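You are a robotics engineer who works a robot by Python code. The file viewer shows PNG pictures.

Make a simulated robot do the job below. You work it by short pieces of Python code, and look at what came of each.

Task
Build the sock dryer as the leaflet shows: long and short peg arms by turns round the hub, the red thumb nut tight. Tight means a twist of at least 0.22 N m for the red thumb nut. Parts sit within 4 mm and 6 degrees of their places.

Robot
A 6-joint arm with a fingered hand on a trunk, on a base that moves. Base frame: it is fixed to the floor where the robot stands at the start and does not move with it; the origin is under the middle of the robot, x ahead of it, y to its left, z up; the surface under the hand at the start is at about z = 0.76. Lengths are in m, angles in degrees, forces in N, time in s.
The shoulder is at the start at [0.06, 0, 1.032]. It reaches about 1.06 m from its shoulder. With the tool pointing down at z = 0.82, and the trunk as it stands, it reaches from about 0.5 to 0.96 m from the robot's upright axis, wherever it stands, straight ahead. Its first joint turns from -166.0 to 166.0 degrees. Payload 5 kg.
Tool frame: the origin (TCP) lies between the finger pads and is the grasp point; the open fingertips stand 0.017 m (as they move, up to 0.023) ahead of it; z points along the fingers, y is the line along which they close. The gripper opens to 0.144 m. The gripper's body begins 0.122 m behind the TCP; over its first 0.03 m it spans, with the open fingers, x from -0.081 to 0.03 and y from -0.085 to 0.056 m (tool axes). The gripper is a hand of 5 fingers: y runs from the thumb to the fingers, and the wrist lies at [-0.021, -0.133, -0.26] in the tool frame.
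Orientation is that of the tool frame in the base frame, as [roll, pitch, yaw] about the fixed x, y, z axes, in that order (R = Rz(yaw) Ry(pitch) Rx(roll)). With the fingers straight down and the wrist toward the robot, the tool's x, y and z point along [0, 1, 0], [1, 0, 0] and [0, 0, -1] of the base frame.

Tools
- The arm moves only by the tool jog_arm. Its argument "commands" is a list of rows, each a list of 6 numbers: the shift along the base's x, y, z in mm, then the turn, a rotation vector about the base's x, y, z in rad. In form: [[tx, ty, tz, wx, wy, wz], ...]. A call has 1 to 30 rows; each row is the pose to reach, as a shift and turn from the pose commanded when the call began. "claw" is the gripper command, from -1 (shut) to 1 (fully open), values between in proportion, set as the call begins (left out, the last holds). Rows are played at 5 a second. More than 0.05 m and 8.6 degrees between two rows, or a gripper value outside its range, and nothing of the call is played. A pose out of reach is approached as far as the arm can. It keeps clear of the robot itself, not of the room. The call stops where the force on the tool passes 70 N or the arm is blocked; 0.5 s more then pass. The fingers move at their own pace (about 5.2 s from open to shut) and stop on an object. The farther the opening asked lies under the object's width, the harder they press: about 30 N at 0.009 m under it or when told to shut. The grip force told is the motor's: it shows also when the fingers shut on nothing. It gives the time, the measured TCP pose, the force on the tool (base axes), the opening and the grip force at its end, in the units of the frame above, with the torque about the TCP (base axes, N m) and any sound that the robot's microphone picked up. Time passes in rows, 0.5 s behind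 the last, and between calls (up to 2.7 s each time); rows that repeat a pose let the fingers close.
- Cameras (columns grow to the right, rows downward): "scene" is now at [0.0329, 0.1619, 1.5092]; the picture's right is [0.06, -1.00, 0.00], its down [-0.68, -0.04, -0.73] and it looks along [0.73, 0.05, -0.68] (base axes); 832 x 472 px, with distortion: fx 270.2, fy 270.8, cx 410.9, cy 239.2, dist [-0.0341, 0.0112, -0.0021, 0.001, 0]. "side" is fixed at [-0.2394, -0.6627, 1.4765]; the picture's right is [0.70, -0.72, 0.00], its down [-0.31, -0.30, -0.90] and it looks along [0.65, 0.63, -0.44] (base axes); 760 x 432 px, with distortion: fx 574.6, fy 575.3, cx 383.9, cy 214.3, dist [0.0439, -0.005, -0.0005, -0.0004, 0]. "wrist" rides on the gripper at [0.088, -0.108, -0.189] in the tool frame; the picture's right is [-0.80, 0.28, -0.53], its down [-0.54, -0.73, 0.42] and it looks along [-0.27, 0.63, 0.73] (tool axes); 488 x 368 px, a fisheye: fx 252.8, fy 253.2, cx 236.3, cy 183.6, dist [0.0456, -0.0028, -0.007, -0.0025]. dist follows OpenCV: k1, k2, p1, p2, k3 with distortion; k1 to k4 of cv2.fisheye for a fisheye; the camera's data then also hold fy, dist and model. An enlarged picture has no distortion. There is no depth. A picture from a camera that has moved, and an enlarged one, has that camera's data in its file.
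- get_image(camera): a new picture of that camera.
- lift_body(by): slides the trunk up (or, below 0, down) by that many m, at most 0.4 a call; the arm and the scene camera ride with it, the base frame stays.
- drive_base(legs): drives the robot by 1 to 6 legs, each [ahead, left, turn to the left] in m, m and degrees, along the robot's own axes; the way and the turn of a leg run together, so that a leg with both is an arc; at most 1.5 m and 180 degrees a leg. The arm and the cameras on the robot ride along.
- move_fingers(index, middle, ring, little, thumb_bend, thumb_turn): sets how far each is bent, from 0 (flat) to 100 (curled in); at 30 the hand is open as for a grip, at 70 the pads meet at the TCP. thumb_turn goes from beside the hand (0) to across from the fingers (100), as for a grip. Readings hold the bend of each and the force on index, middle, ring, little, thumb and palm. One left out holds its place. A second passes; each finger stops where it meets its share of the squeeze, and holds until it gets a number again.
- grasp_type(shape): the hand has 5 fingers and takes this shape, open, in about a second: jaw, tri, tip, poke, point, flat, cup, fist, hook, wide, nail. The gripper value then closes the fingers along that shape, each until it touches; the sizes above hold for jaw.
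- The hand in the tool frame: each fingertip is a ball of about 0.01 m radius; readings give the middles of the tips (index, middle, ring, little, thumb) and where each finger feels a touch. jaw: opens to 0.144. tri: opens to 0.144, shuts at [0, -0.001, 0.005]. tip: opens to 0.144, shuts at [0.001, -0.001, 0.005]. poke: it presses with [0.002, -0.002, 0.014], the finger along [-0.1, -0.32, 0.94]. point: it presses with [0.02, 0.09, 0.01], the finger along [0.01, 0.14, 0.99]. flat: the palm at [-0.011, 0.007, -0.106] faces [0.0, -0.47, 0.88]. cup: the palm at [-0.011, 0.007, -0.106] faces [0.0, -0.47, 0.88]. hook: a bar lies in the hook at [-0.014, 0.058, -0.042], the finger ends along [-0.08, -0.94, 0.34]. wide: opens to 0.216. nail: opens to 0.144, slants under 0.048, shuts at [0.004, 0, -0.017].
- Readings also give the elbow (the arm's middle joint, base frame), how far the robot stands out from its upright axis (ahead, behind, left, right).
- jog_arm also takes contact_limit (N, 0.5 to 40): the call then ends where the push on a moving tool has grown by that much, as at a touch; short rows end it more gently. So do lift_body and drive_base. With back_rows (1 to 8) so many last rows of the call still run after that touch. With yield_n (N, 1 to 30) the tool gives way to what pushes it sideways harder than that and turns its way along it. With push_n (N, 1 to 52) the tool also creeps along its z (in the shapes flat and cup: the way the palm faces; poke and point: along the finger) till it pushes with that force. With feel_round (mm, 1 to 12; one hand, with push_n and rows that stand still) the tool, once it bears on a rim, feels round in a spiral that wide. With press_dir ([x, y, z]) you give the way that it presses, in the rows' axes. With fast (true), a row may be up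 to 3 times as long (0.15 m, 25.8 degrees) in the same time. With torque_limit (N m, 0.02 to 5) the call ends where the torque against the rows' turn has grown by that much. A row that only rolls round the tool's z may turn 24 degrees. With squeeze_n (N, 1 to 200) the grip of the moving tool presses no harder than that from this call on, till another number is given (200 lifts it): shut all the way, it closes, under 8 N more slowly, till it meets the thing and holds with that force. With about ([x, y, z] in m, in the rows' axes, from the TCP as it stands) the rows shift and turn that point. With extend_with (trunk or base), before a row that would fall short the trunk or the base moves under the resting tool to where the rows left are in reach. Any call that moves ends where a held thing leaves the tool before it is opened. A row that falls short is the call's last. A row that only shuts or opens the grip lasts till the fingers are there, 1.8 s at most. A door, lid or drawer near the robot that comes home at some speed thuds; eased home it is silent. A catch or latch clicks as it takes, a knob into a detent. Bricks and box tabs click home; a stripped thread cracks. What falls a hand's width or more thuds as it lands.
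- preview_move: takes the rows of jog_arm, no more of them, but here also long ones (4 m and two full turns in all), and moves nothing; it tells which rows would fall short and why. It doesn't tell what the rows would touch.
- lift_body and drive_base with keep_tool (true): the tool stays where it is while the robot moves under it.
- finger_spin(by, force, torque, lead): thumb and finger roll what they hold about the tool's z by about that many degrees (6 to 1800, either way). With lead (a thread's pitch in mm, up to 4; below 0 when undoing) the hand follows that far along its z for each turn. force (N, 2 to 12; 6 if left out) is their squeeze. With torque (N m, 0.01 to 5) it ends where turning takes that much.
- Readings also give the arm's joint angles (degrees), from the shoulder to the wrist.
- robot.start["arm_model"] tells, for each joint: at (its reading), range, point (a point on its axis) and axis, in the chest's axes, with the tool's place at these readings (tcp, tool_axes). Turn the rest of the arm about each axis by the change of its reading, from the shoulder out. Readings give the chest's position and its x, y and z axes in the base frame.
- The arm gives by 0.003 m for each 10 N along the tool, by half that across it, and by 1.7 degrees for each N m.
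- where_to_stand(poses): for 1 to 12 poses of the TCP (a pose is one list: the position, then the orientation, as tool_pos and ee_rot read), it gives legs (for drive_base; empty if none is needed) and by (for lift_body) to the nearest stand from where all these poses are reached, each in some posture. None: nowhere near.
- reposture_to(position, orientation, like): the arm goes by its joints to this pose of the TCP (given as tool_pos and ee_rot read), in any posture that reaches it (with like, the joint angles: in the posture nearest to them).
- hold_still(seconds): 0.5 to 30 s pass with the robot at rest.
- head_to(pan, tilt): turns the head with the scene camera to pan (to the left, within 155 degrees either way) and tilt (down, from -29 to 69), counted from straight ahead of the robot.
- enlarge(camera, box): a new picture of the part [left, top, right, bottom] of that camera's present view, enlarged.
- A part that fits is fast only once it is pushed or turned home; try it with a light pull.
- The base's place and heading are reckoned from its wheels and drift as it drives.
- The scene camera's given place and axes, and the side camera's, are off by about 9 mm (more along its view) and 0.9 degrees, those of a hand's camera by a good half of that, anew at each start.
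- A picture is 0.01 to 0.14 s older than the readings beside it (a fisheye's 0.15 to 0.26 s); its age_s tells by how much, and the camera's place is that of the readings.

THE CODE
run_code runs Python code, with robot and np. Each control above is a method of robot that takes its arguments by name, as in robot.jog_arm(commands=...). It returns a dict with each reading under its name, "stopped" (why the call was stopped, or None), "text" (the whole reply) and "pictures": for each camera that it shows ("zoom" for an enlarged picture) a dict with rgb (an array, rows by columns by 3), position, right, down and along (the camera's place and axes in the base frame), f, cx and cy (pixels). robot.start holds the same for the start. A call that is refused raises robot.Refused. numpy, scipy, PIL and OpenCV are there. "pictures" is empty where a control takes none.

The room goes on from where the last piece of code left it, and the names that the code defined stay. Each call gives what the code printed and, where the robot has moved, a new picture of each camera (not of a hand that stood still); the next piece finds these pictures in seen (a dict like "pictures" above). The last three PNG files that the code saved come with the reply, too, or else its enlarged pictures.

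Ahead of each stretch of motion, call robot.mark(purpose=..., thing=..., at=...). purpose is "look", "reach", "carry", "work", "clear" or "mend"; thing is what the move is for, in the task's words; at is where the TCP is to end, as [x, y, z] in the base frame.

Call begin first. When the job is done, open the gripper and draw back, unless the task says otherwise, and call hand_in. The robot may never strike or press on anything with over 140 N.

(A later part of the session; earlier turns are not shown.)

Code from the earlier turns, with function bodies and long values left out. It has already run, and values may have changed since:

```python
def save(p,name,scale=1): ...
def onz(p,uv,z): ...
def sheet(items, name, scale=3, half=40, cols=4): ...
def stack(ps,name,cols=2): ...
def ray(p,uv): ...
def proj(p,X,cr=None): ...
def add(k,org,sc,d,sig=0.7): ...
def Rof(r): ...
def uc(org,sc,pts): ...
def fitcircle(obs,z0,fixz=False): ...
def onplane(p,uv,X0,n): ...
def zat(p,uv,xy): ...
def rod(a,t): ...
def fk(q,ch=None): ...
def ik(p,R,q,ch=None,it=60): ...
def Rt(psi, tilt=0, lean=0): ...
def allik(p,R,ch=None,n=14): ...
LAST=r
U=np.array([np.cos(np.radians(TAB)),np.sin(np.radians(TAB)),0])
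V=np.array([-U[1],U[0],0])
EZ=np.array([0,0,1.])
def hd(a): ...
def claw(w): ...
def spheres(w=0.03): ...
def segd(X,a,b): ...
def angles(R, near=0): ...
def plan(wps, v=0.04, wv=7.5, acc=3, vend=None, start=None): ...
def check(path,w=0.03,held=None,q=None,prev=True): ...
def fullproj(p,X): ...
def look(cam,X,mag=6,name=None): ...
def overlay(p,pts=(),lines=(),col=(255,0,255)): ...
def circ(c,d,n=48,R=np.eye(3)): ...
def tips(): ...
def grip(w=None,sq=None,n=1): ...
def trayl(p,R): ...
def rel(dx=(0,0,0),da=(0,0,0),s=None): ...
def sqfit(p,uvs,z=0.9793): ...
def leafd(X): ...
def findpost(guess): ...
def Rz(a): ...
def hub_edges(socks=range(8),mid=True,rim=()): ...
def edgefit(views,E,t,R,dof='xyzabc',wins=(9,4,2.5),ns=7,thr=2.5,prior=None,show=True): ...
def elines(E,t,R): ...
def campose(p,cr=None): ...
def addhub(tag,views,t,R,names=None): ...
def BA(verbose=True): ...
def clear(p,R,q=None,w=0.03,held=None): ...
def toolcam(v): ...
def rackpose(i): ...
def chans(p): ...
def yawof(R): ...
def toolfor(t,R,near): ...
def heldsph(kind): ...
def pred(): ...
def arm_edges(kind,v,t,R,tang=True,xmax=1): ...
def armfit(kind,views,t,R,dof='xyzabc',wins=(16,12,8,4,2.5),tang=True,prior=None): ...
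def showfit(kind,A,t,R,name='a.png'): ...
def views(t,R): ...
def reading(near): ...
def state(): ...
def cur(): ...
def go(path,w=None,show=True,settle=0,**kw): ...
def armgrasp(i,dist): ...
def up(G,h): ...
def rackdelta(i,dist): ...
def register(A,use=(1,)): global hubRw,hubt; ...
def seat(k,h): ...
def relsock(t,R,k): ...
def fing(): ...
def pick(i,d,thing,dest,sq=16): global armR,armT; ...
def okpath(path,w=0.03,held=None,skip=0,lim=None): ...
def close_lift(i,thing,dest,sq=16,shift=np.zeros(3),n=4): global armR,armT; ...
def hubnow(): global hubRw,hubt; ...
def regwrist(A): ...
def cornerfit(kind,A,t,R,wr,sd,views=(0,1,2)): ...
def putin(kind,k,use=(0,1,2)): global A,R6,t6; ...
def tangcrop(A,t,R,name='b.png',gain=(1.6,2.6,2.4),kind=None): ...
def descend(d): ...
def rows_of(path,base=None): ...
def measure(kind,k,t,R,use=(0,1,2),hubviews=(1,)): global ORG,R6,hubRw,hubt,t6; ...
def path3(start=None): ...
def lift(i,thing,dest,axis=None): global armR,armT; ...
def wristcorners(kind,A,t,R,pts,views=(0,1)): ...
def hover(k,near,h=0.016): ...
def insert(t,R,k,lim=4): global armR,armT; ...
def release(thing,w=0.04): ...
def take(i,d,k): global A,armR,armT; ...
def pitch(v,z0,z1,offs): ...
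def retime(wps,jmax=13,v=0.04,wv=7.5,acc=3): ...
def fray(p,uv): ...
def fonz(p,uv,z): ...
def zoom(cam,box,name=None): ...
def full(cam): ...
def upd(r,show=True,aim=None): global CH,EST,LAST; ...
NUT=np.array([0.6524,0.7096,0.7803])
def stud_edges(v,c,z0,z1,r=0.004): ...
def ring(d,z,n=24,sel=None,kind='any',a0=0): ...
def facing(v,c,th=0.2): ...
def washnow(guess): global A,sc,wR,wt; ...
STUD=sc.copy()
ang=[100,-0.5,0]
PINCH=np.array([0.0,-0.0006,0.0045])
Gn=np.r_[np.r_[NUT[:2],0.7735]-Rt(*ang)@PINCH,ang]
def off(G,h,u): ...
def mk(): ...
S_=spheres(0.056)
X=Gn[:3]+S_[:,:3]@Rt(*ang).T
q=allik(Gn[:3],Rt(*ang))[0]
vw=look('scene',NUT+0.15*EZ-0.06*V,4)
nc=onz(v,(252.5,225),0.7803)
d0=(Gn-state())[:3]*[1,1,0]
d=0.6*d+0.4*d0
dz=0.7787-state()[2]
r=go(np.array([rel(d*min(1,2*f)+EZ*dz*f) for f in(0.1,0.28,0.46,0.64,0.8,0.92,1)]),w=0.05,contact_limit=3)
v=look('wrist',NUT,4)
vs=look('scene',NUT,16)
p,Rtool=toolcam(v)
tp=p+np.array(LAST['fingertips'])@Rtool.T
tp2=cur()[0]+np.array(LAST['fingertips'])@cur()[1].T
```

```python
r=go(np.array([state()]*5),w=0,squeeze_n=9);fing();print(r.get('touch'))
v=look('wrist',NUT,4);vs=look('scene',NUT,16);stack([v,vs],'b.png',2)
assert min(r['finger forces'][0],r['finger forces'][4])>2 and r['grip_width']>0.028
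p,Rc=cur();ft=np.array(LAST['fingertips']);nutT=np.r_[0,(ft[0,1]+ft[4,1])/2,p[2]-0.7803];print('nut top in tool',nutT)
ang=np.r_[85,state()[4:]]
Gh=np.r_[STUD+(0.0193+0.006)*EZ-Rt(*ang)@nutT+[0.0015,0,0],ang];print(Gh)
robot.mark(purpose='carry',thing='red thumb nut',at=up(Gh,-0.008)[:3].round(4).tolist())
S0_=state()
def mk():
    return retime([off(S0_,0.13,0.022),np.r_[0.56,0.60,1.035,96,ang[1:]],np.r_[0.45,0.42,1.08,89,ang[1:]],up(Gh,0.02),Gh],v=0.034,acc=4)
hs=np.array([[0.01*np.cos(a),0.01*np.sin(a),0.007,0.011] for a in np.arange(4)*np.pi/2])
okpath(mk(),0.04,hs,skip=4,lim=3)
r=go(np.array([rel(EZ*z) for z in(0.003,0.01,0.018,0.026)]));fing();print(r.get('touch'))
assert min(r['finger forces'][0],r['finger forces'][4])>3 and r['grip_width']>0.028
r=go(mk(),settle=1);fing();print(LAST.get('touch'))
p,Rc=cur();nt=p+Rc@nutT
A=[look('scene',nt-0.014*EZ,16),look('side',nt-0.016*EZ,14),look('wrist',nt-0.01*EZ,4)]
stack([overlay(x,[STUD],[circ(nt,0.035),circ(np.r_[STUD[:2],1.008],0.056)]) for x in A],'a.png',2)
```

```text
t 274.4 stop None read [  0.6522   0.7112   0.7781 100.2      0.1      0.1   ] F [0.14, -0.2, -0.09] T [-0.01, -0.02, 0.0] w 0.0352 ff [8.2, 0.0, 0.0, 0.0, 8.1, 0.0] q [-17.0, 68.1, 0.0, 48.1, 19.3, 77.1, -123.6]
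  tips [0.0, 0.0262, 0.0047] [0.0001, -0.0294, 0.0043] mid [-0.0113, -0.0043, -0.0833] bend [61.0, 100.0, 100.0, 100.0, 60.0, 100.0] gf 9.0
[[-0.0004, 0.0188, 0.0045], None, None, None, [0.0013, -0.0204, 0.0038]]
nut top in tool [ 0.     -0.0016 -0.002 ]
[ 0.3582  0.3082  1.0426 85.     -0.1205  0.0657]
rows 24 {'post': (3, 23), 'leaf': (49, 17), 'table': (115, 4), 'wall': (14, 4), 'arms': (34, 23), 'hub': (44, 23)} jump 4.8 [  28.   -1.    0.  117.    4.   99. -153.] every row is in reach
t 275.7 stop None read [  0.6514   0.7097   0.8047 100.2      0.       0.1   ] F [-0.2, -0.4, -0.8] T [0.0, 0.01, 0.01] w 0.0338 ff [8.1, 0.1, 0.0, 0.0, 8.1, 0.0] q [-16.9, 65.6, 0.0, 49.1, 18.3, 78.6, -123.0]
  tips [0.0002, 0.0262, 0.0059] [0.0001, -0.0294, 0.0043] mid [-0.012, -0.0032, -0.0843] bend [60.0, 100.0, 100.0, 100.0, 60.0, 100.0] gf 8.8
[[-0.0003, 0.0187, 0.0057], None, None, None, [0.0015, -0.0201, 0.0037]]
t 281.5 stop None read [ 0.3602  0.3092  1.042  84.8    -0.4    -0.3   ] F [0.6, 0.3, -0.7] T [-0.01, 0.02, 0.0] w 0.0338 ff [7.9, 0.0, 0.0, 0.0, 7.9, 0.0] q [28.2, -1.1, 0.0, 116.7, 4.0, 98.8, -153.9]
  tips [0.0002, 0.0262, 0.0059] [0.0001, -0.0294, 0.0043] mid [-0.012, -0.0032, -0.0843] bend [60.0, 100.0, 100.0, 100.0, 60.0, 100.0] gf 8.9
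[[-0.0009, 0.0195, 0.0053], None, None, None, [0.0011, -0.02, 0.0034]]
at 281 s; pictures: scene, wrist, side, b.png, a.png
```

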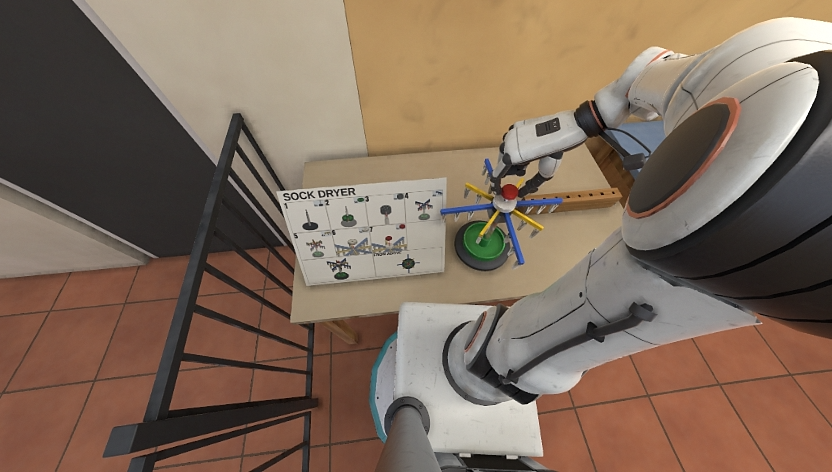

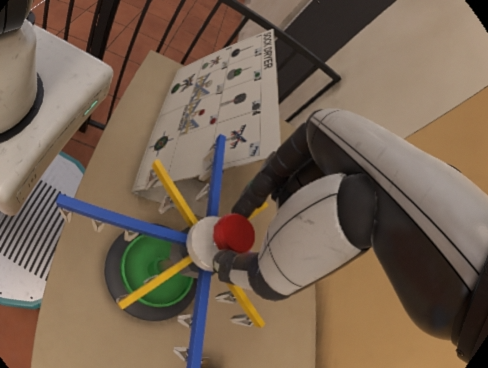

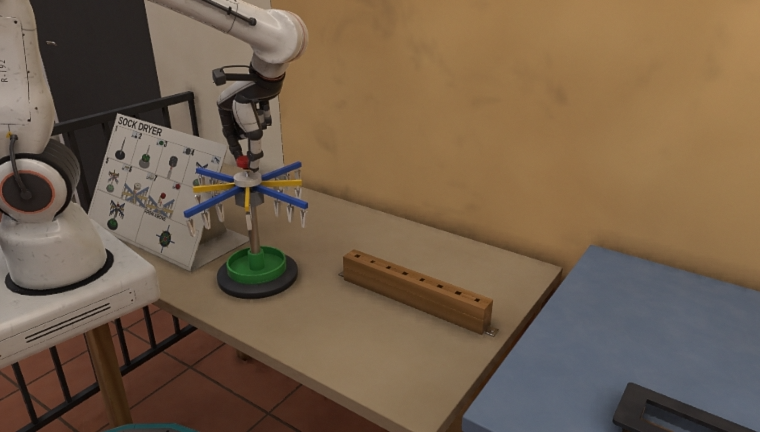

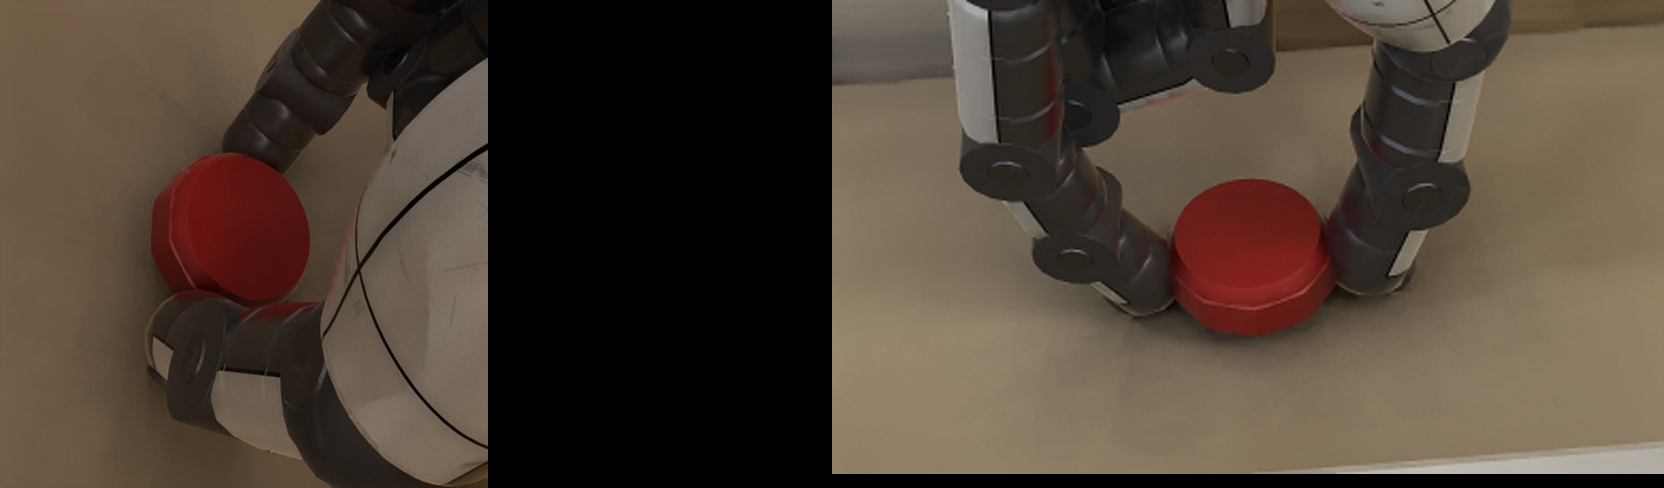

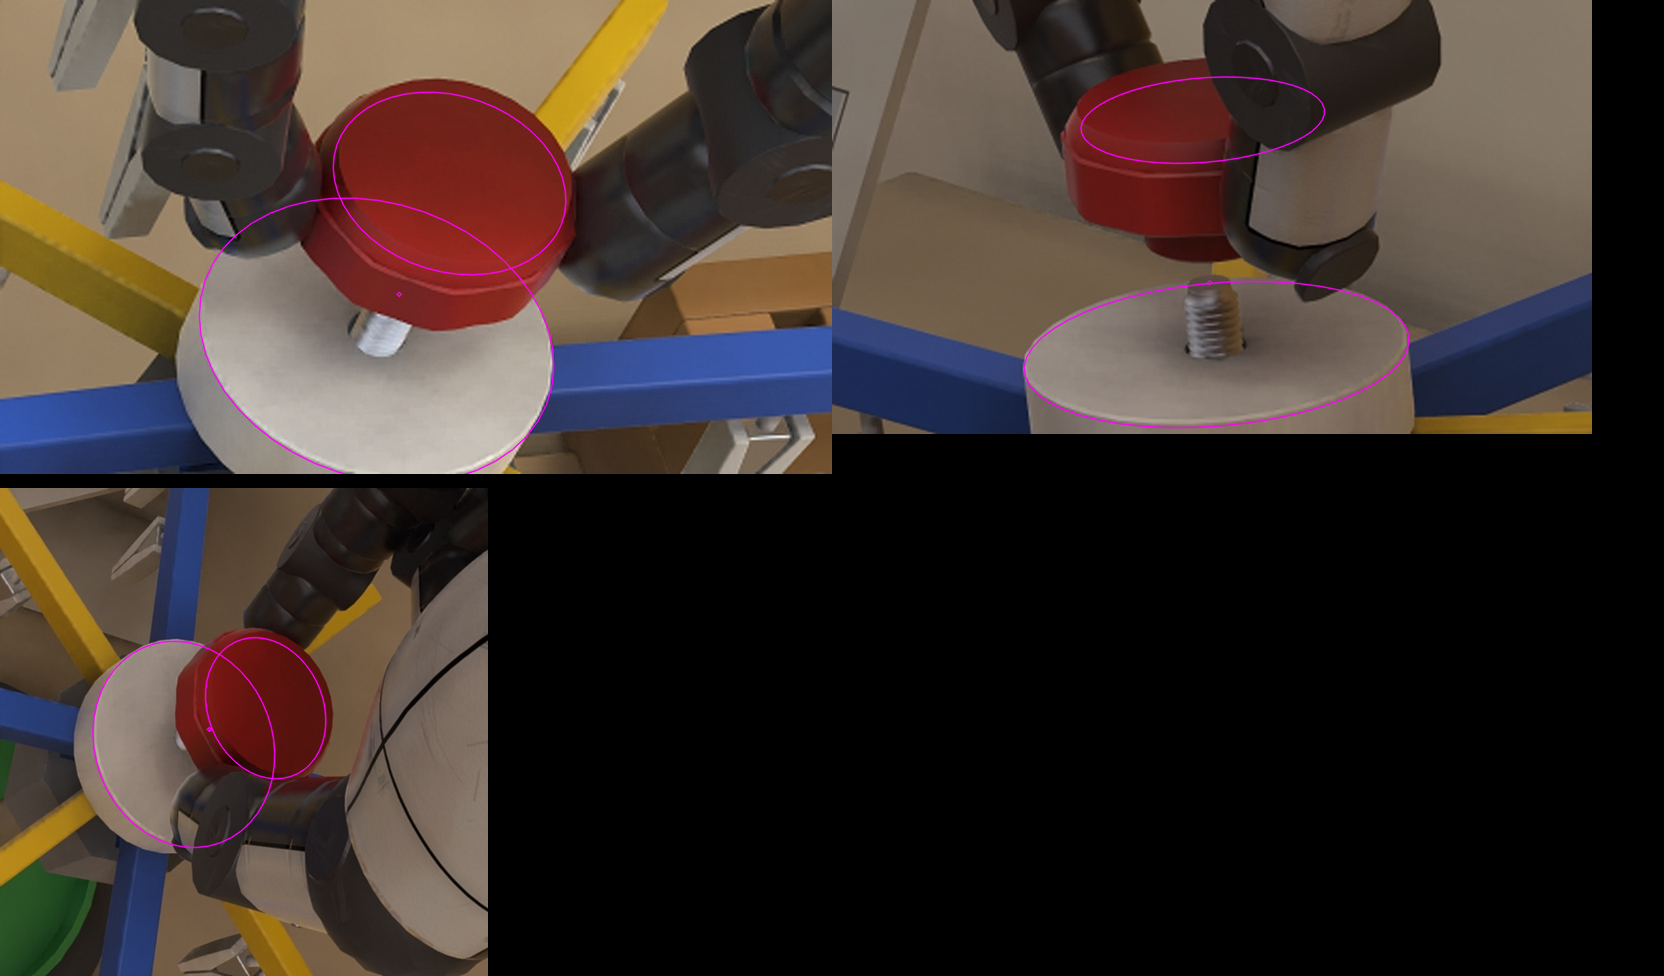

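```python
A=[look('scene',nt-0.012*EZ,24),look('side',nt-0.014*EZ,17),look('wrist',nt-0.01*EZ,4.5)]
def nut_edges(v,c,dm,yaw):
    D,z1,z2,z3,Db,Dp=dm;f=facing(v,c,0.15)
    E=ring(D,0,24)+ring(Dp,-z1,10,sel=f,a0=np.radians(yaw))+ring(Dp,-z2,10,sel=f,a0=np.radians(yaw))
    if v['cam']=='side': E+=ring(Db,-z3,16,sel=f)
    o,_=campose(v);p_,R_=cur();ft=p_+np.array(LAST['fingertips'])@R_.T
    out=[]
    for e in E:
        m=c+(e[0]+e[1])/2;dv=(o-m)/np.linalg.norm(o-m);L=m+dv*np.linspace(0.002,0.08,40)[:,None]
        hid=min(segd(L,ft[4],ft[4]+R_@[0,-0.022,-0.04]).min()-0.013,segd(L,ft[0],ft[0]+R_@[0,0.025,-0.035]).min()-0.0115)
        if hid>0: out.append(e)
    return out
DM=[0.0355,0.0042,0.0135,0.0205,0.018,0.040]
g0=nt+[0,0,0.0022];yaw=85+18
EN={i:nut_edges(A[i],g0,DM,yaw) for i in(0,1)}
n1,nR=edgefit(A[:2],EN,g0,np.eye(3),'xyz',wins=(12,7))
n1,nR=edgefit(A[:2],EN,n1,nR,'xyzabc',wins=(6,4))
ES={0:stud_edges(A[0],STUD,1.008,1.013),1:stud_edges(A[1],STUD,1.009,1.016)}
sc,_=edgefit(A[:2],ES,STUD,np.eye(3),'xy',wins=(9,5,4),ns=15)
print((n1-nR[:,2]*DM[3]-sc)*1000,nR[:,2])
for i,nm in((0,'a.png'),(1,'b.png')): save(overlay(A[i],[sc],elines(ES[i],sc,np.eye(3))+elines(EN[i],n1,nR),col=(0,255,0)),nm,2)
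```

```text
fit n [181, 95] inl 124 med 1.17 t [0.3585 0.307  1.0474] rpy [0. 0. 0.]
 fit n [176, 91] inl 165 med 0.67 t [0.3587 0.3069 1.0473] rpy [ 0.61  0.08 -0.35]
 fit n [30, 27] inl 42 med 0.53 t [0.3564 0.3067 1.0193] rpy [0. 0. 0.]
[2.2895 0.4433 7.517 ] [ 0.0013 -0.0107  0.9999]
at 281 s; pictures: a.png, b.png
```

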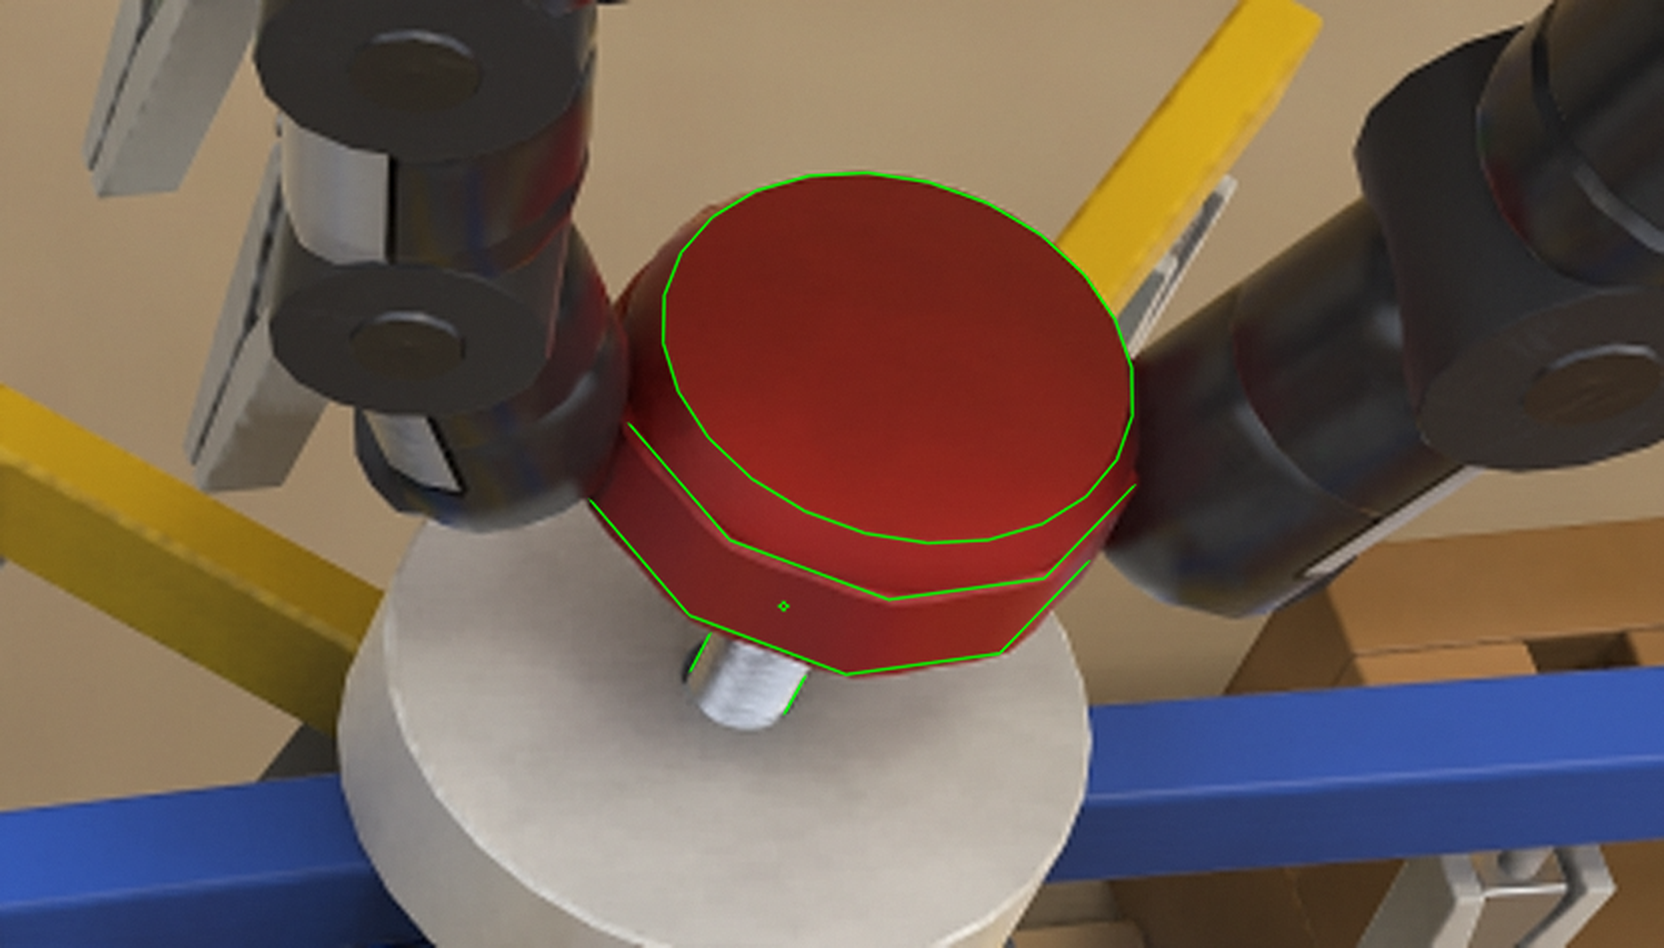

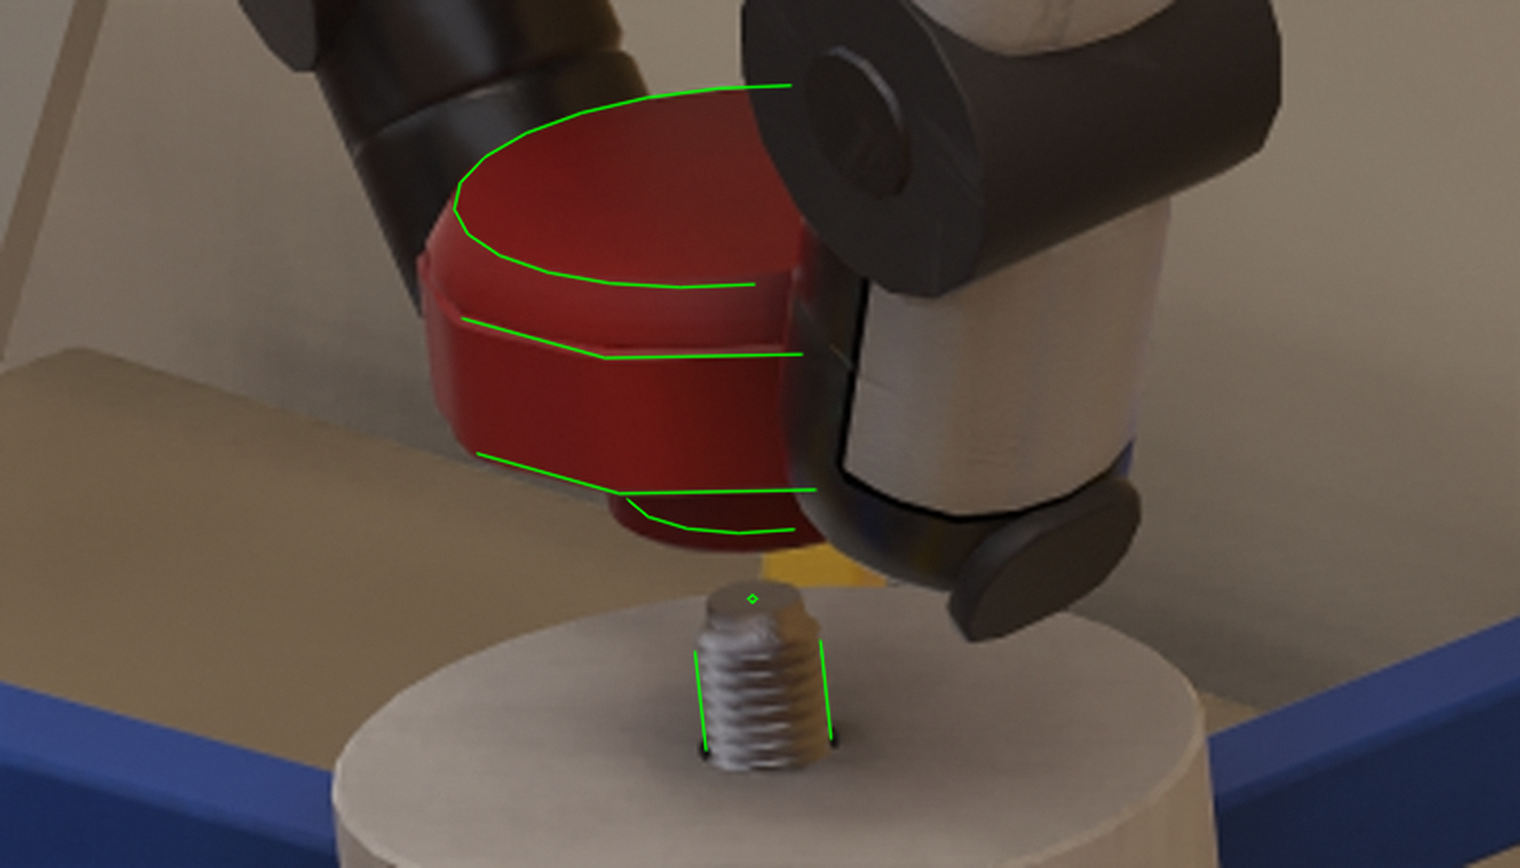

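```python
DM=[0.0355,0.0039,0.0135,0.0212,0.020,0.0402]
def nutnow(g0,yaw,stud=True,dof='xyzabc',wins=(12,7)):
    global A,n1,nR,sc
    A=[look('scene',g0-0.014*EZ,20),look('side',g0-0.018*EZ,15),look('wrist',g0-0.01*EZ,4.5)]
    EN={i:nut_edges(A[i],g0,DM,yaw) for i in(0,1)}
    n1,nR=edgefit(A[:2],EN,g0,np.eye(3),'xyz',wins=wins,show=False)
    n1,nR=edgefit(A[:2],EN,n1,nR,dof,wins=(6,4))
    EW={i:ring(0.0555,0,sel=facing(A[i],g0,-0.1))+ring(0.0555,-0.0128,sel=facing(A[i],g0)) for i in(0,1)}
    w_,wR_=edgefit(A[:2],EW,np.r_[STUD[:2],1.008],np.eye(3),'xyz',wins=(10,5,4))
    if stud:
        ES={0:stud_edges(A[0],STUD,1.008,1.011),1:stud_edges(A[1],STUD,1.009,1.014)}
        sc,_=edgefit(A[:2],ES,STUD,np.eye(3),'xy',wins=(7,4),ns=15,prior=lambda t,R:(t-STUD)[:2]/0.001)
    e=n1-nR[:,2]*DM[3]-sc;print('boss vs stud top mm',e*1000,'axis',nR[:,2],'nut-washer',(n1-w_)*1000)
    stack([overlay(A[i],[sc],elines(EW[i],w_,wR_)+elines(EN[i],n1,nR),col=(0,255,0)) for i in(0,1)]+[A[2],A[1]],'a.png',2);return e
c=np.array([-0.0021,-0.0004,0])
r=go(np.array([rel(c*0.6-0.0015*EZ),rel(c-0.004*EZ)]))
e=nutnow(n1+c-0.004*EZ,103)
```

```text
t 282.2 stop None read [ 0.3552  0.3092  1.0386 84.8    -0.4    -0.3   ] F [0.2, 0.8, -1.0] T [-0.01, 0.0, -0.01] w 0.0338 ff [7.8, 0.1, 0.0, 0.0, 7.9, 0.1] q [28.5, -1.2, 0.0, 117.5, 4.3, 98.2, -154.2]
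 fit n [189, 132] inl 171 med 0.89 t [0.3557 0.3069 1.0428] rpy [ 0.69 -0.04  0.22]
 fit n [105, 85] inl 106 med 0.8 t [0.3563 0.3071 1.0085] rpy [0. 0. 0.]
 fit n [29] inl 19 med 0.73 t [0.3566 0.3068 1.0193] rpy [0. 0. 0.]
boss vs stud top mm [-0.9298  0.312   2.3411] axis [-0.0006 -0.012   0.9999] nut-washer [-0.6326 -0.1867 34.3836]
at 282 s; pictures: scene, wrist, side, a.png
```

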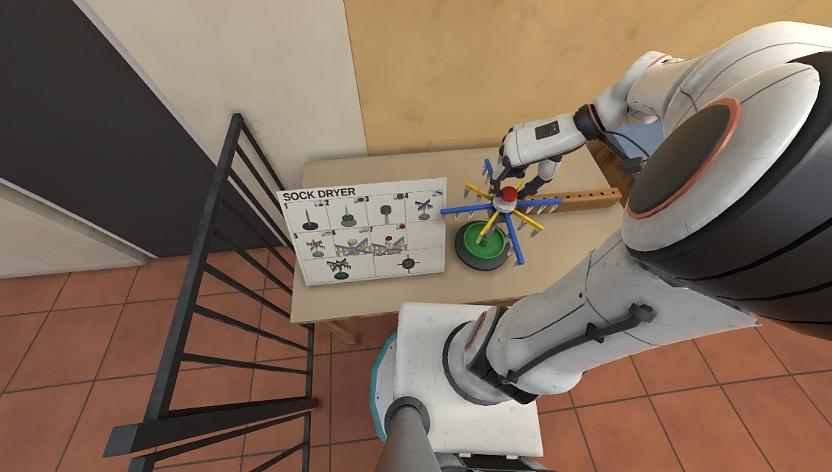

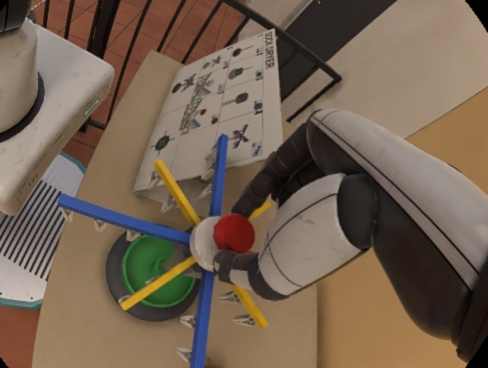

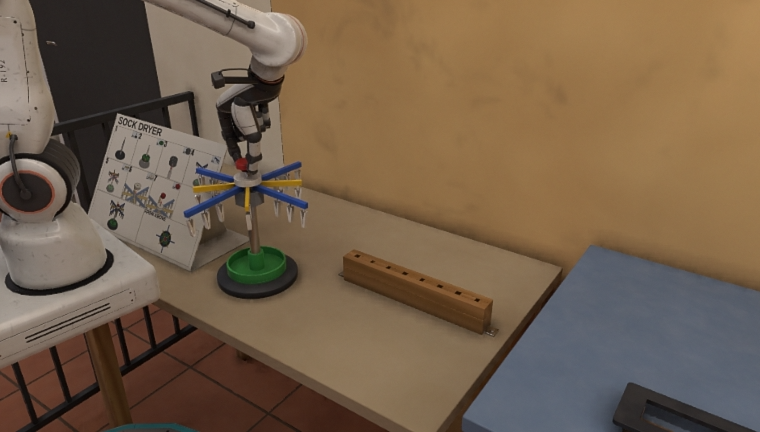

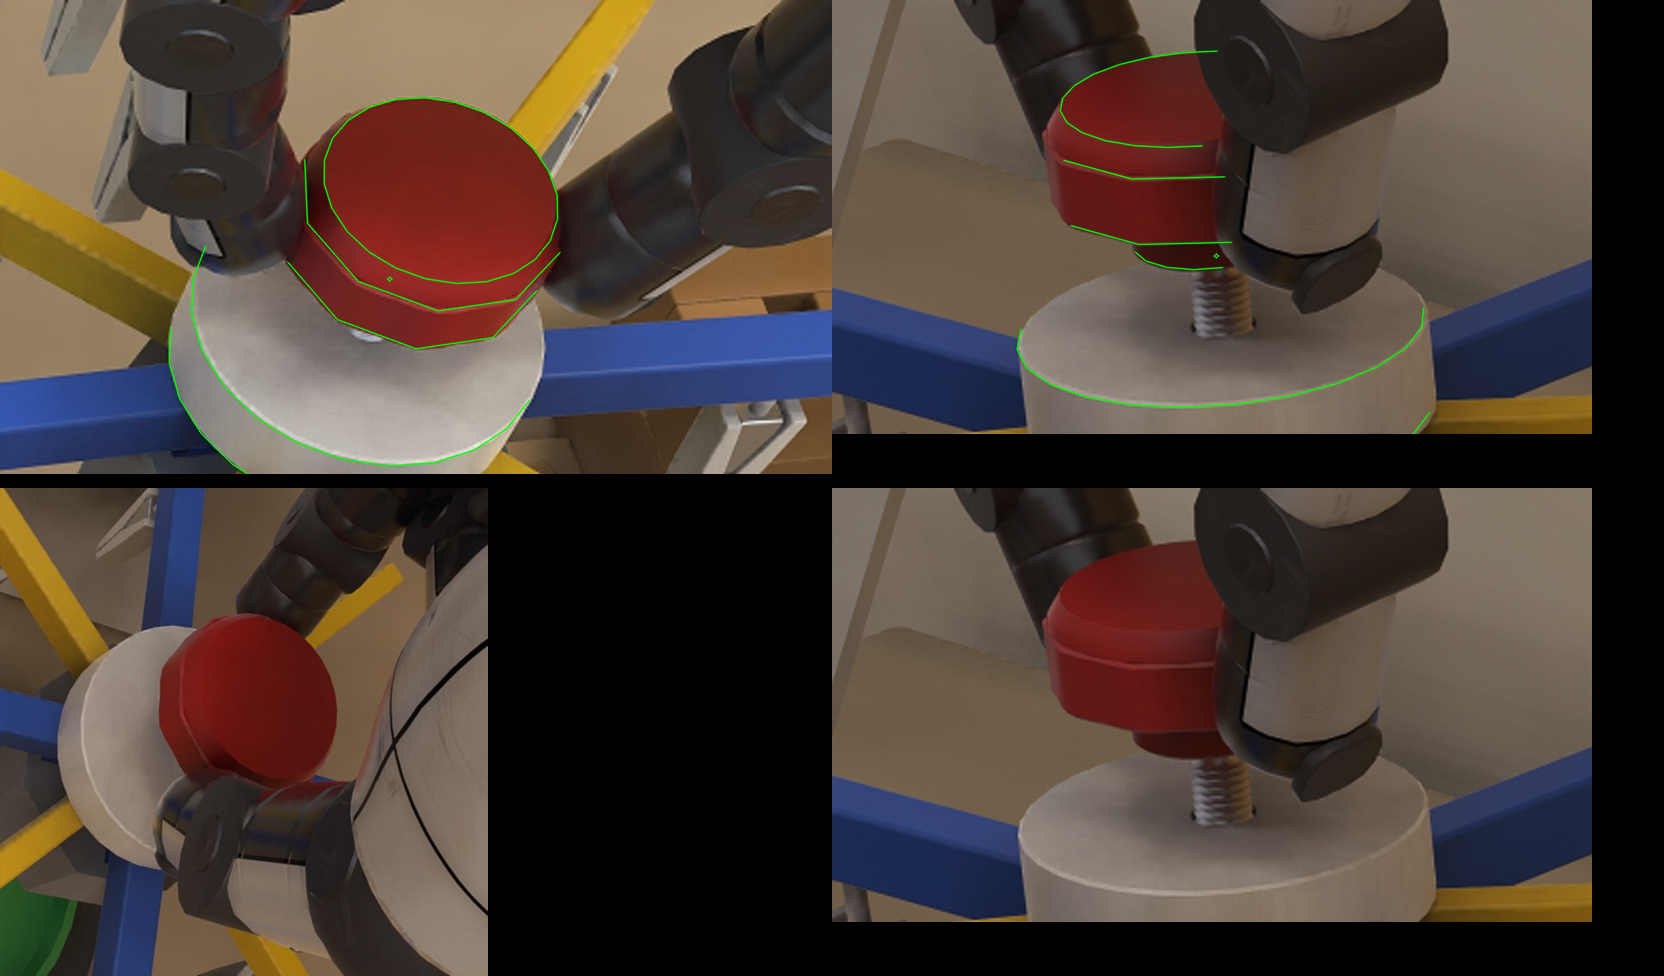

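```python
c=np.array([0.0008,-0.0003,0]);zb=state()[2];n0=n1.copy()
r=go(np.array([rel(c-z*EZ) for z in(0.0005,0.0015,0.0025,0.0035,0.0045,0.0055,0.0065,0.0075)]),contact_limit=3);fing();print(r['text'])
e=nutnow(n0+c+EZ*(state()[2]-zb),103,stud=False)
```

```text
t 284.1 stop None read [ 0.3576  0.3096  1.0312 84.8    -0.4    -0.3   ] F [0.4, 0.6, -0.5] T [0.02, -0.01, 0.01] w 0.0334 ff [7.8, 0.1, 0.0, 0.0, 8.0, 0.1] q [28.4, -0.5, 0.0, 118.0, 4.9, 97.0, -154.3]
  tips [0.0002, 0.0262, 0.0059] [0.0001, -0.0294, 0.0043] mid [-0.012, -0.0032, -0.0843] bend [60.0, 100.0, 100.0, 100.0, 60.0, 100.0] gf 9.0
t: 284.1
tool_pos: [0.3576, 0.3096, 1.0312]
ee_rot: [179.7, 0.4, 174.8]
force: [0.4, 0.6, -0.5]
ft_torque: [0.02, -0.01, 0.01]
grip_width: 0.0334
grip_force: 9.0
shape: tip
bend: [60.0, 100.0, 100.0, 100.0, 60.0, 100.0]
finger forces: [7.8, 0.1, 0.0, 0.0, 8.0, 0.1]
fingertips: [[0.0002, 0.0262, 0.0059], [-0.012, -0.0032, -0.0843], [-0.0359, -0.0058, -0.093], [-0.0523, -0.007, -0.1004], [0.0001, -0.0294, 0.0043]]
touch: [[-0.0001, 0.0199, 0.0056], -, -, -, [0.0004, -0.02, 0.0036]]
joint angles: [28.4, -0.5, 0.0, 118.0, 4.9, 97.0, -154.3]
elbow: [0.0301, 0.3559, 1.4471]
joints allow a turn about the tool's z of: [80.0, -20.0]
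trunk travel left (down, up): [-0.501, 0.089]
robot x, y, heading: [-0.0644, 0.3695, -0.3]
stands out: [0.511, 0.319, 0.319, 0.319]
chest position: [-0.0626, 0.3735, 1.0909]
chest axes: [[1.0, -0.004, -0.0006], [0.004, 1.0, 0.0], [0.0006, 0.0, 1.0]]
head pan, tilt: [3.6, 62.0]
 fit n [186, 119] inl 178 med 0.74 t [0.3566 0.3062 1.035 ] rpy [1.07 0.12 0.99]
 fit n [116, 102] inl 114 med 0.98 t [0.3561 0.3071 1.0088] rpy [0. 0. 0.]
boss vs stud top mm [-0.0254 -0.2578 -5.5272] axis [ 0.0025 -0.0186  0.9998] nut-washer [ 0.5304 -0.941  26.1405]
at 284 s; pictures: scene, wrist, side, a.png
```

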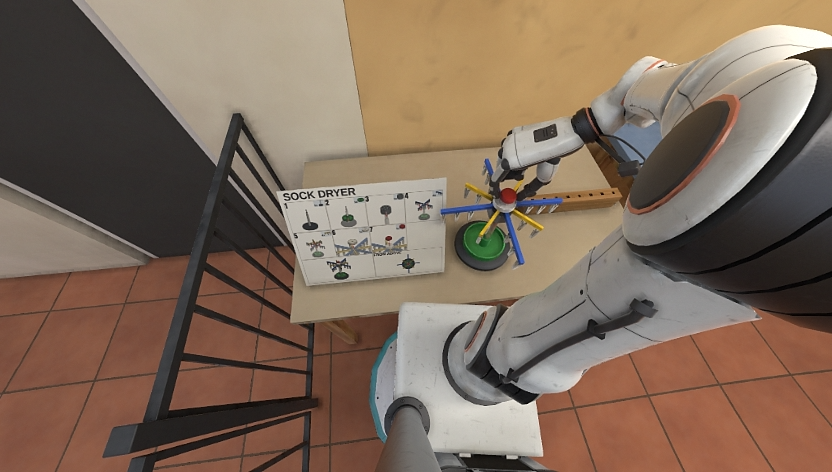

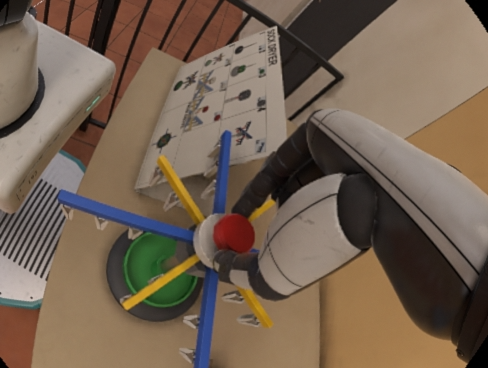

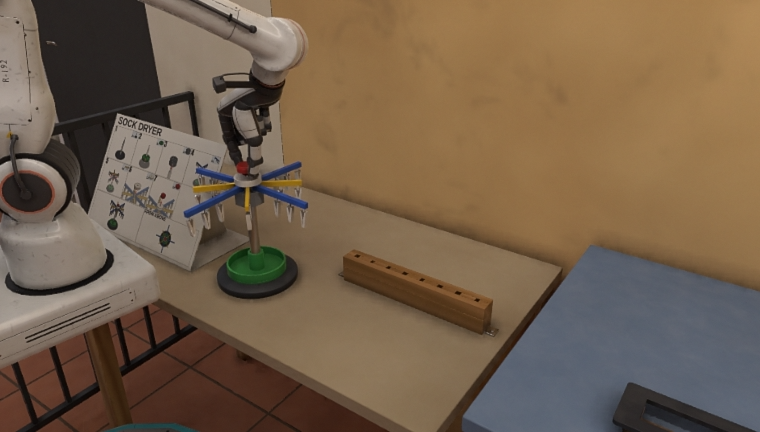

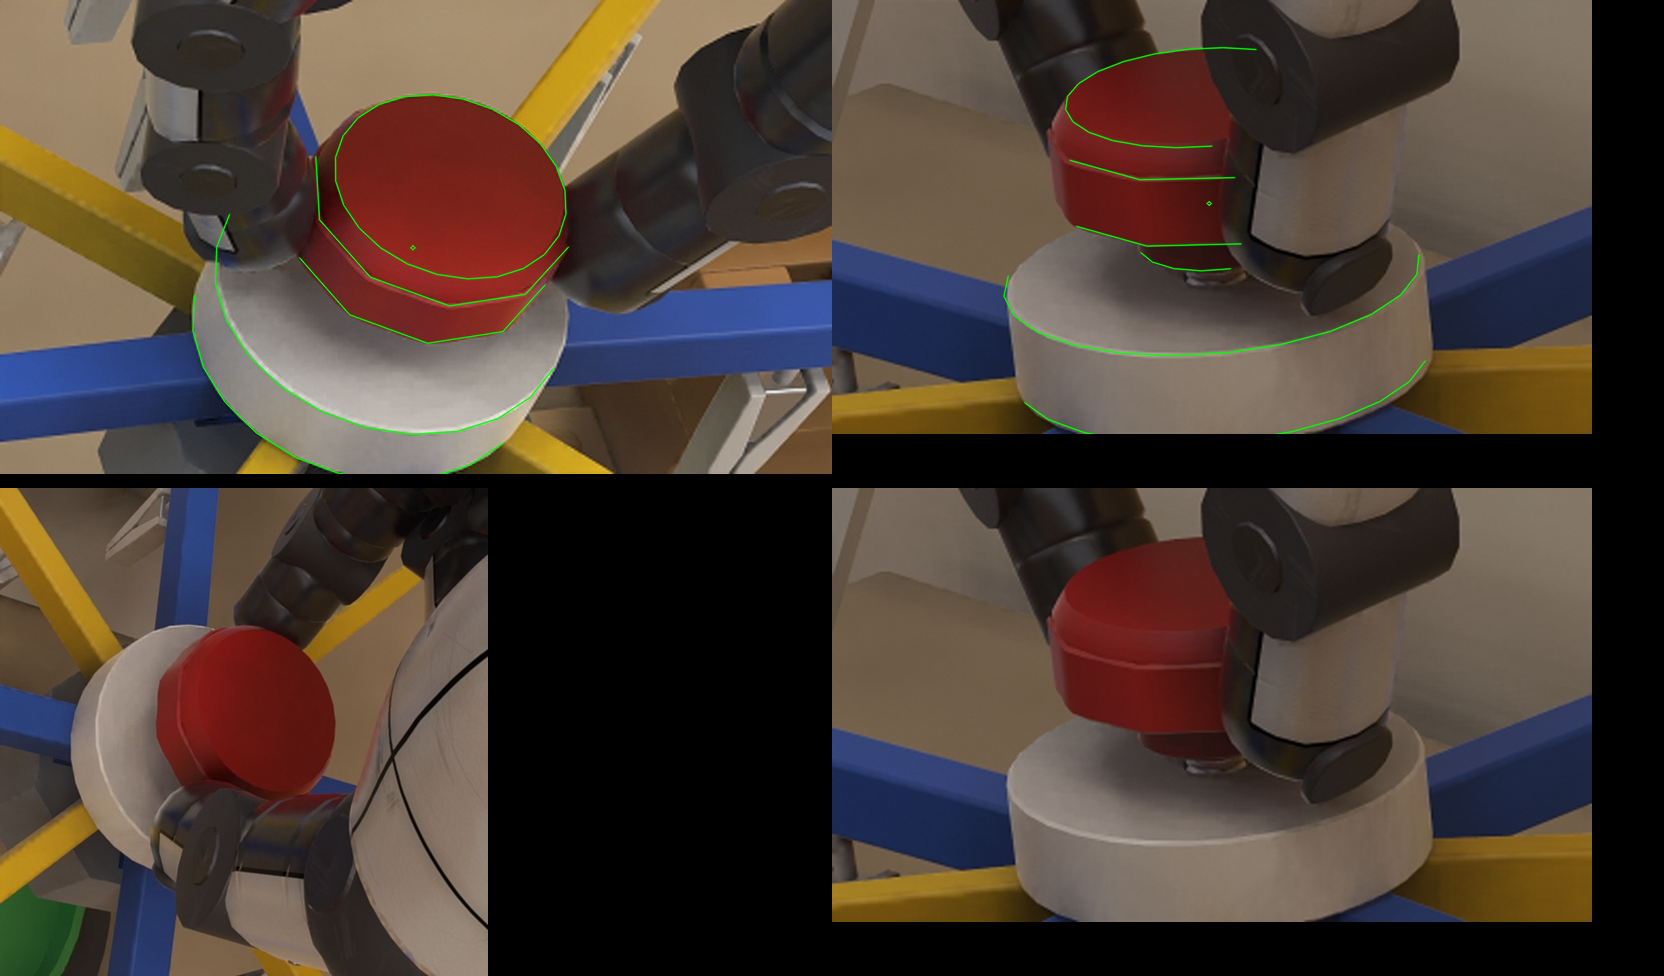

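```python
zb=state()[2];n0=n1.copy()
r=go(np.array([rel(-z*EZ) for z in(0.0008,0.0016,0.0024,0.0032,0.004)]),contact_limit=2.5);fing();print(r.get('touch'),r.get('sound'))
e=nutnow(n0+EZ*(state()[2]-zb),103,stud=False)
```

```text
t 285.4 stop stopped in row 4: the force on the tool changed by as much as was asked; the commanded pose now lies on the row's line, as far along as the tool got read [ 0.3579  0.3097  1.0311 84.8    -0.4    -0.3   ] F [0.0, -0.3, -1.0] T [-0.02, 0.0, 0.01] w 0.0336 ff [7.9, 0.1, 0.0, 0.1, 8.3, 0.0] q [28.4, -0.5, 0.0, 117.9, 4.9, 97.0, -154.3] stopped in row 4: the force on the tool changed by as much as was asked; the commanded pose now lies on the row's line, as far along as the tool got
  tips [0.0008, 0.0264, 0.0053] [0.0001, -0.0294, 0.0043] mid [-0.012, -0.0032, -0.0843] bend [60.0, 100.0, 100.0, 100.0, 60.0, 100.0] gf 8.9
[[0.0005, 0.0172, 0.0066], None, None, None, [0.0014, -0.0204, 0.0037]] None
 fit n [175, 131] inl 165 med 0.88 t [0.3567 0.3063 1.0349] rpy [0.91 0.07 0.04]
 fit n [122, 119] inl 114 med 1.11 t [0.3563 0.307  1.0084] rpy [0. 0. 0.]
boss vs stud top mm [ 0.0674 -0.2301 -5.5481] axis [ 0.0013 -0.0159  0.9999] nut-washer [ 0.3915 -0.7498 26.5781]
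at 285 s; pictures: scene, wrist, side, a.png
```

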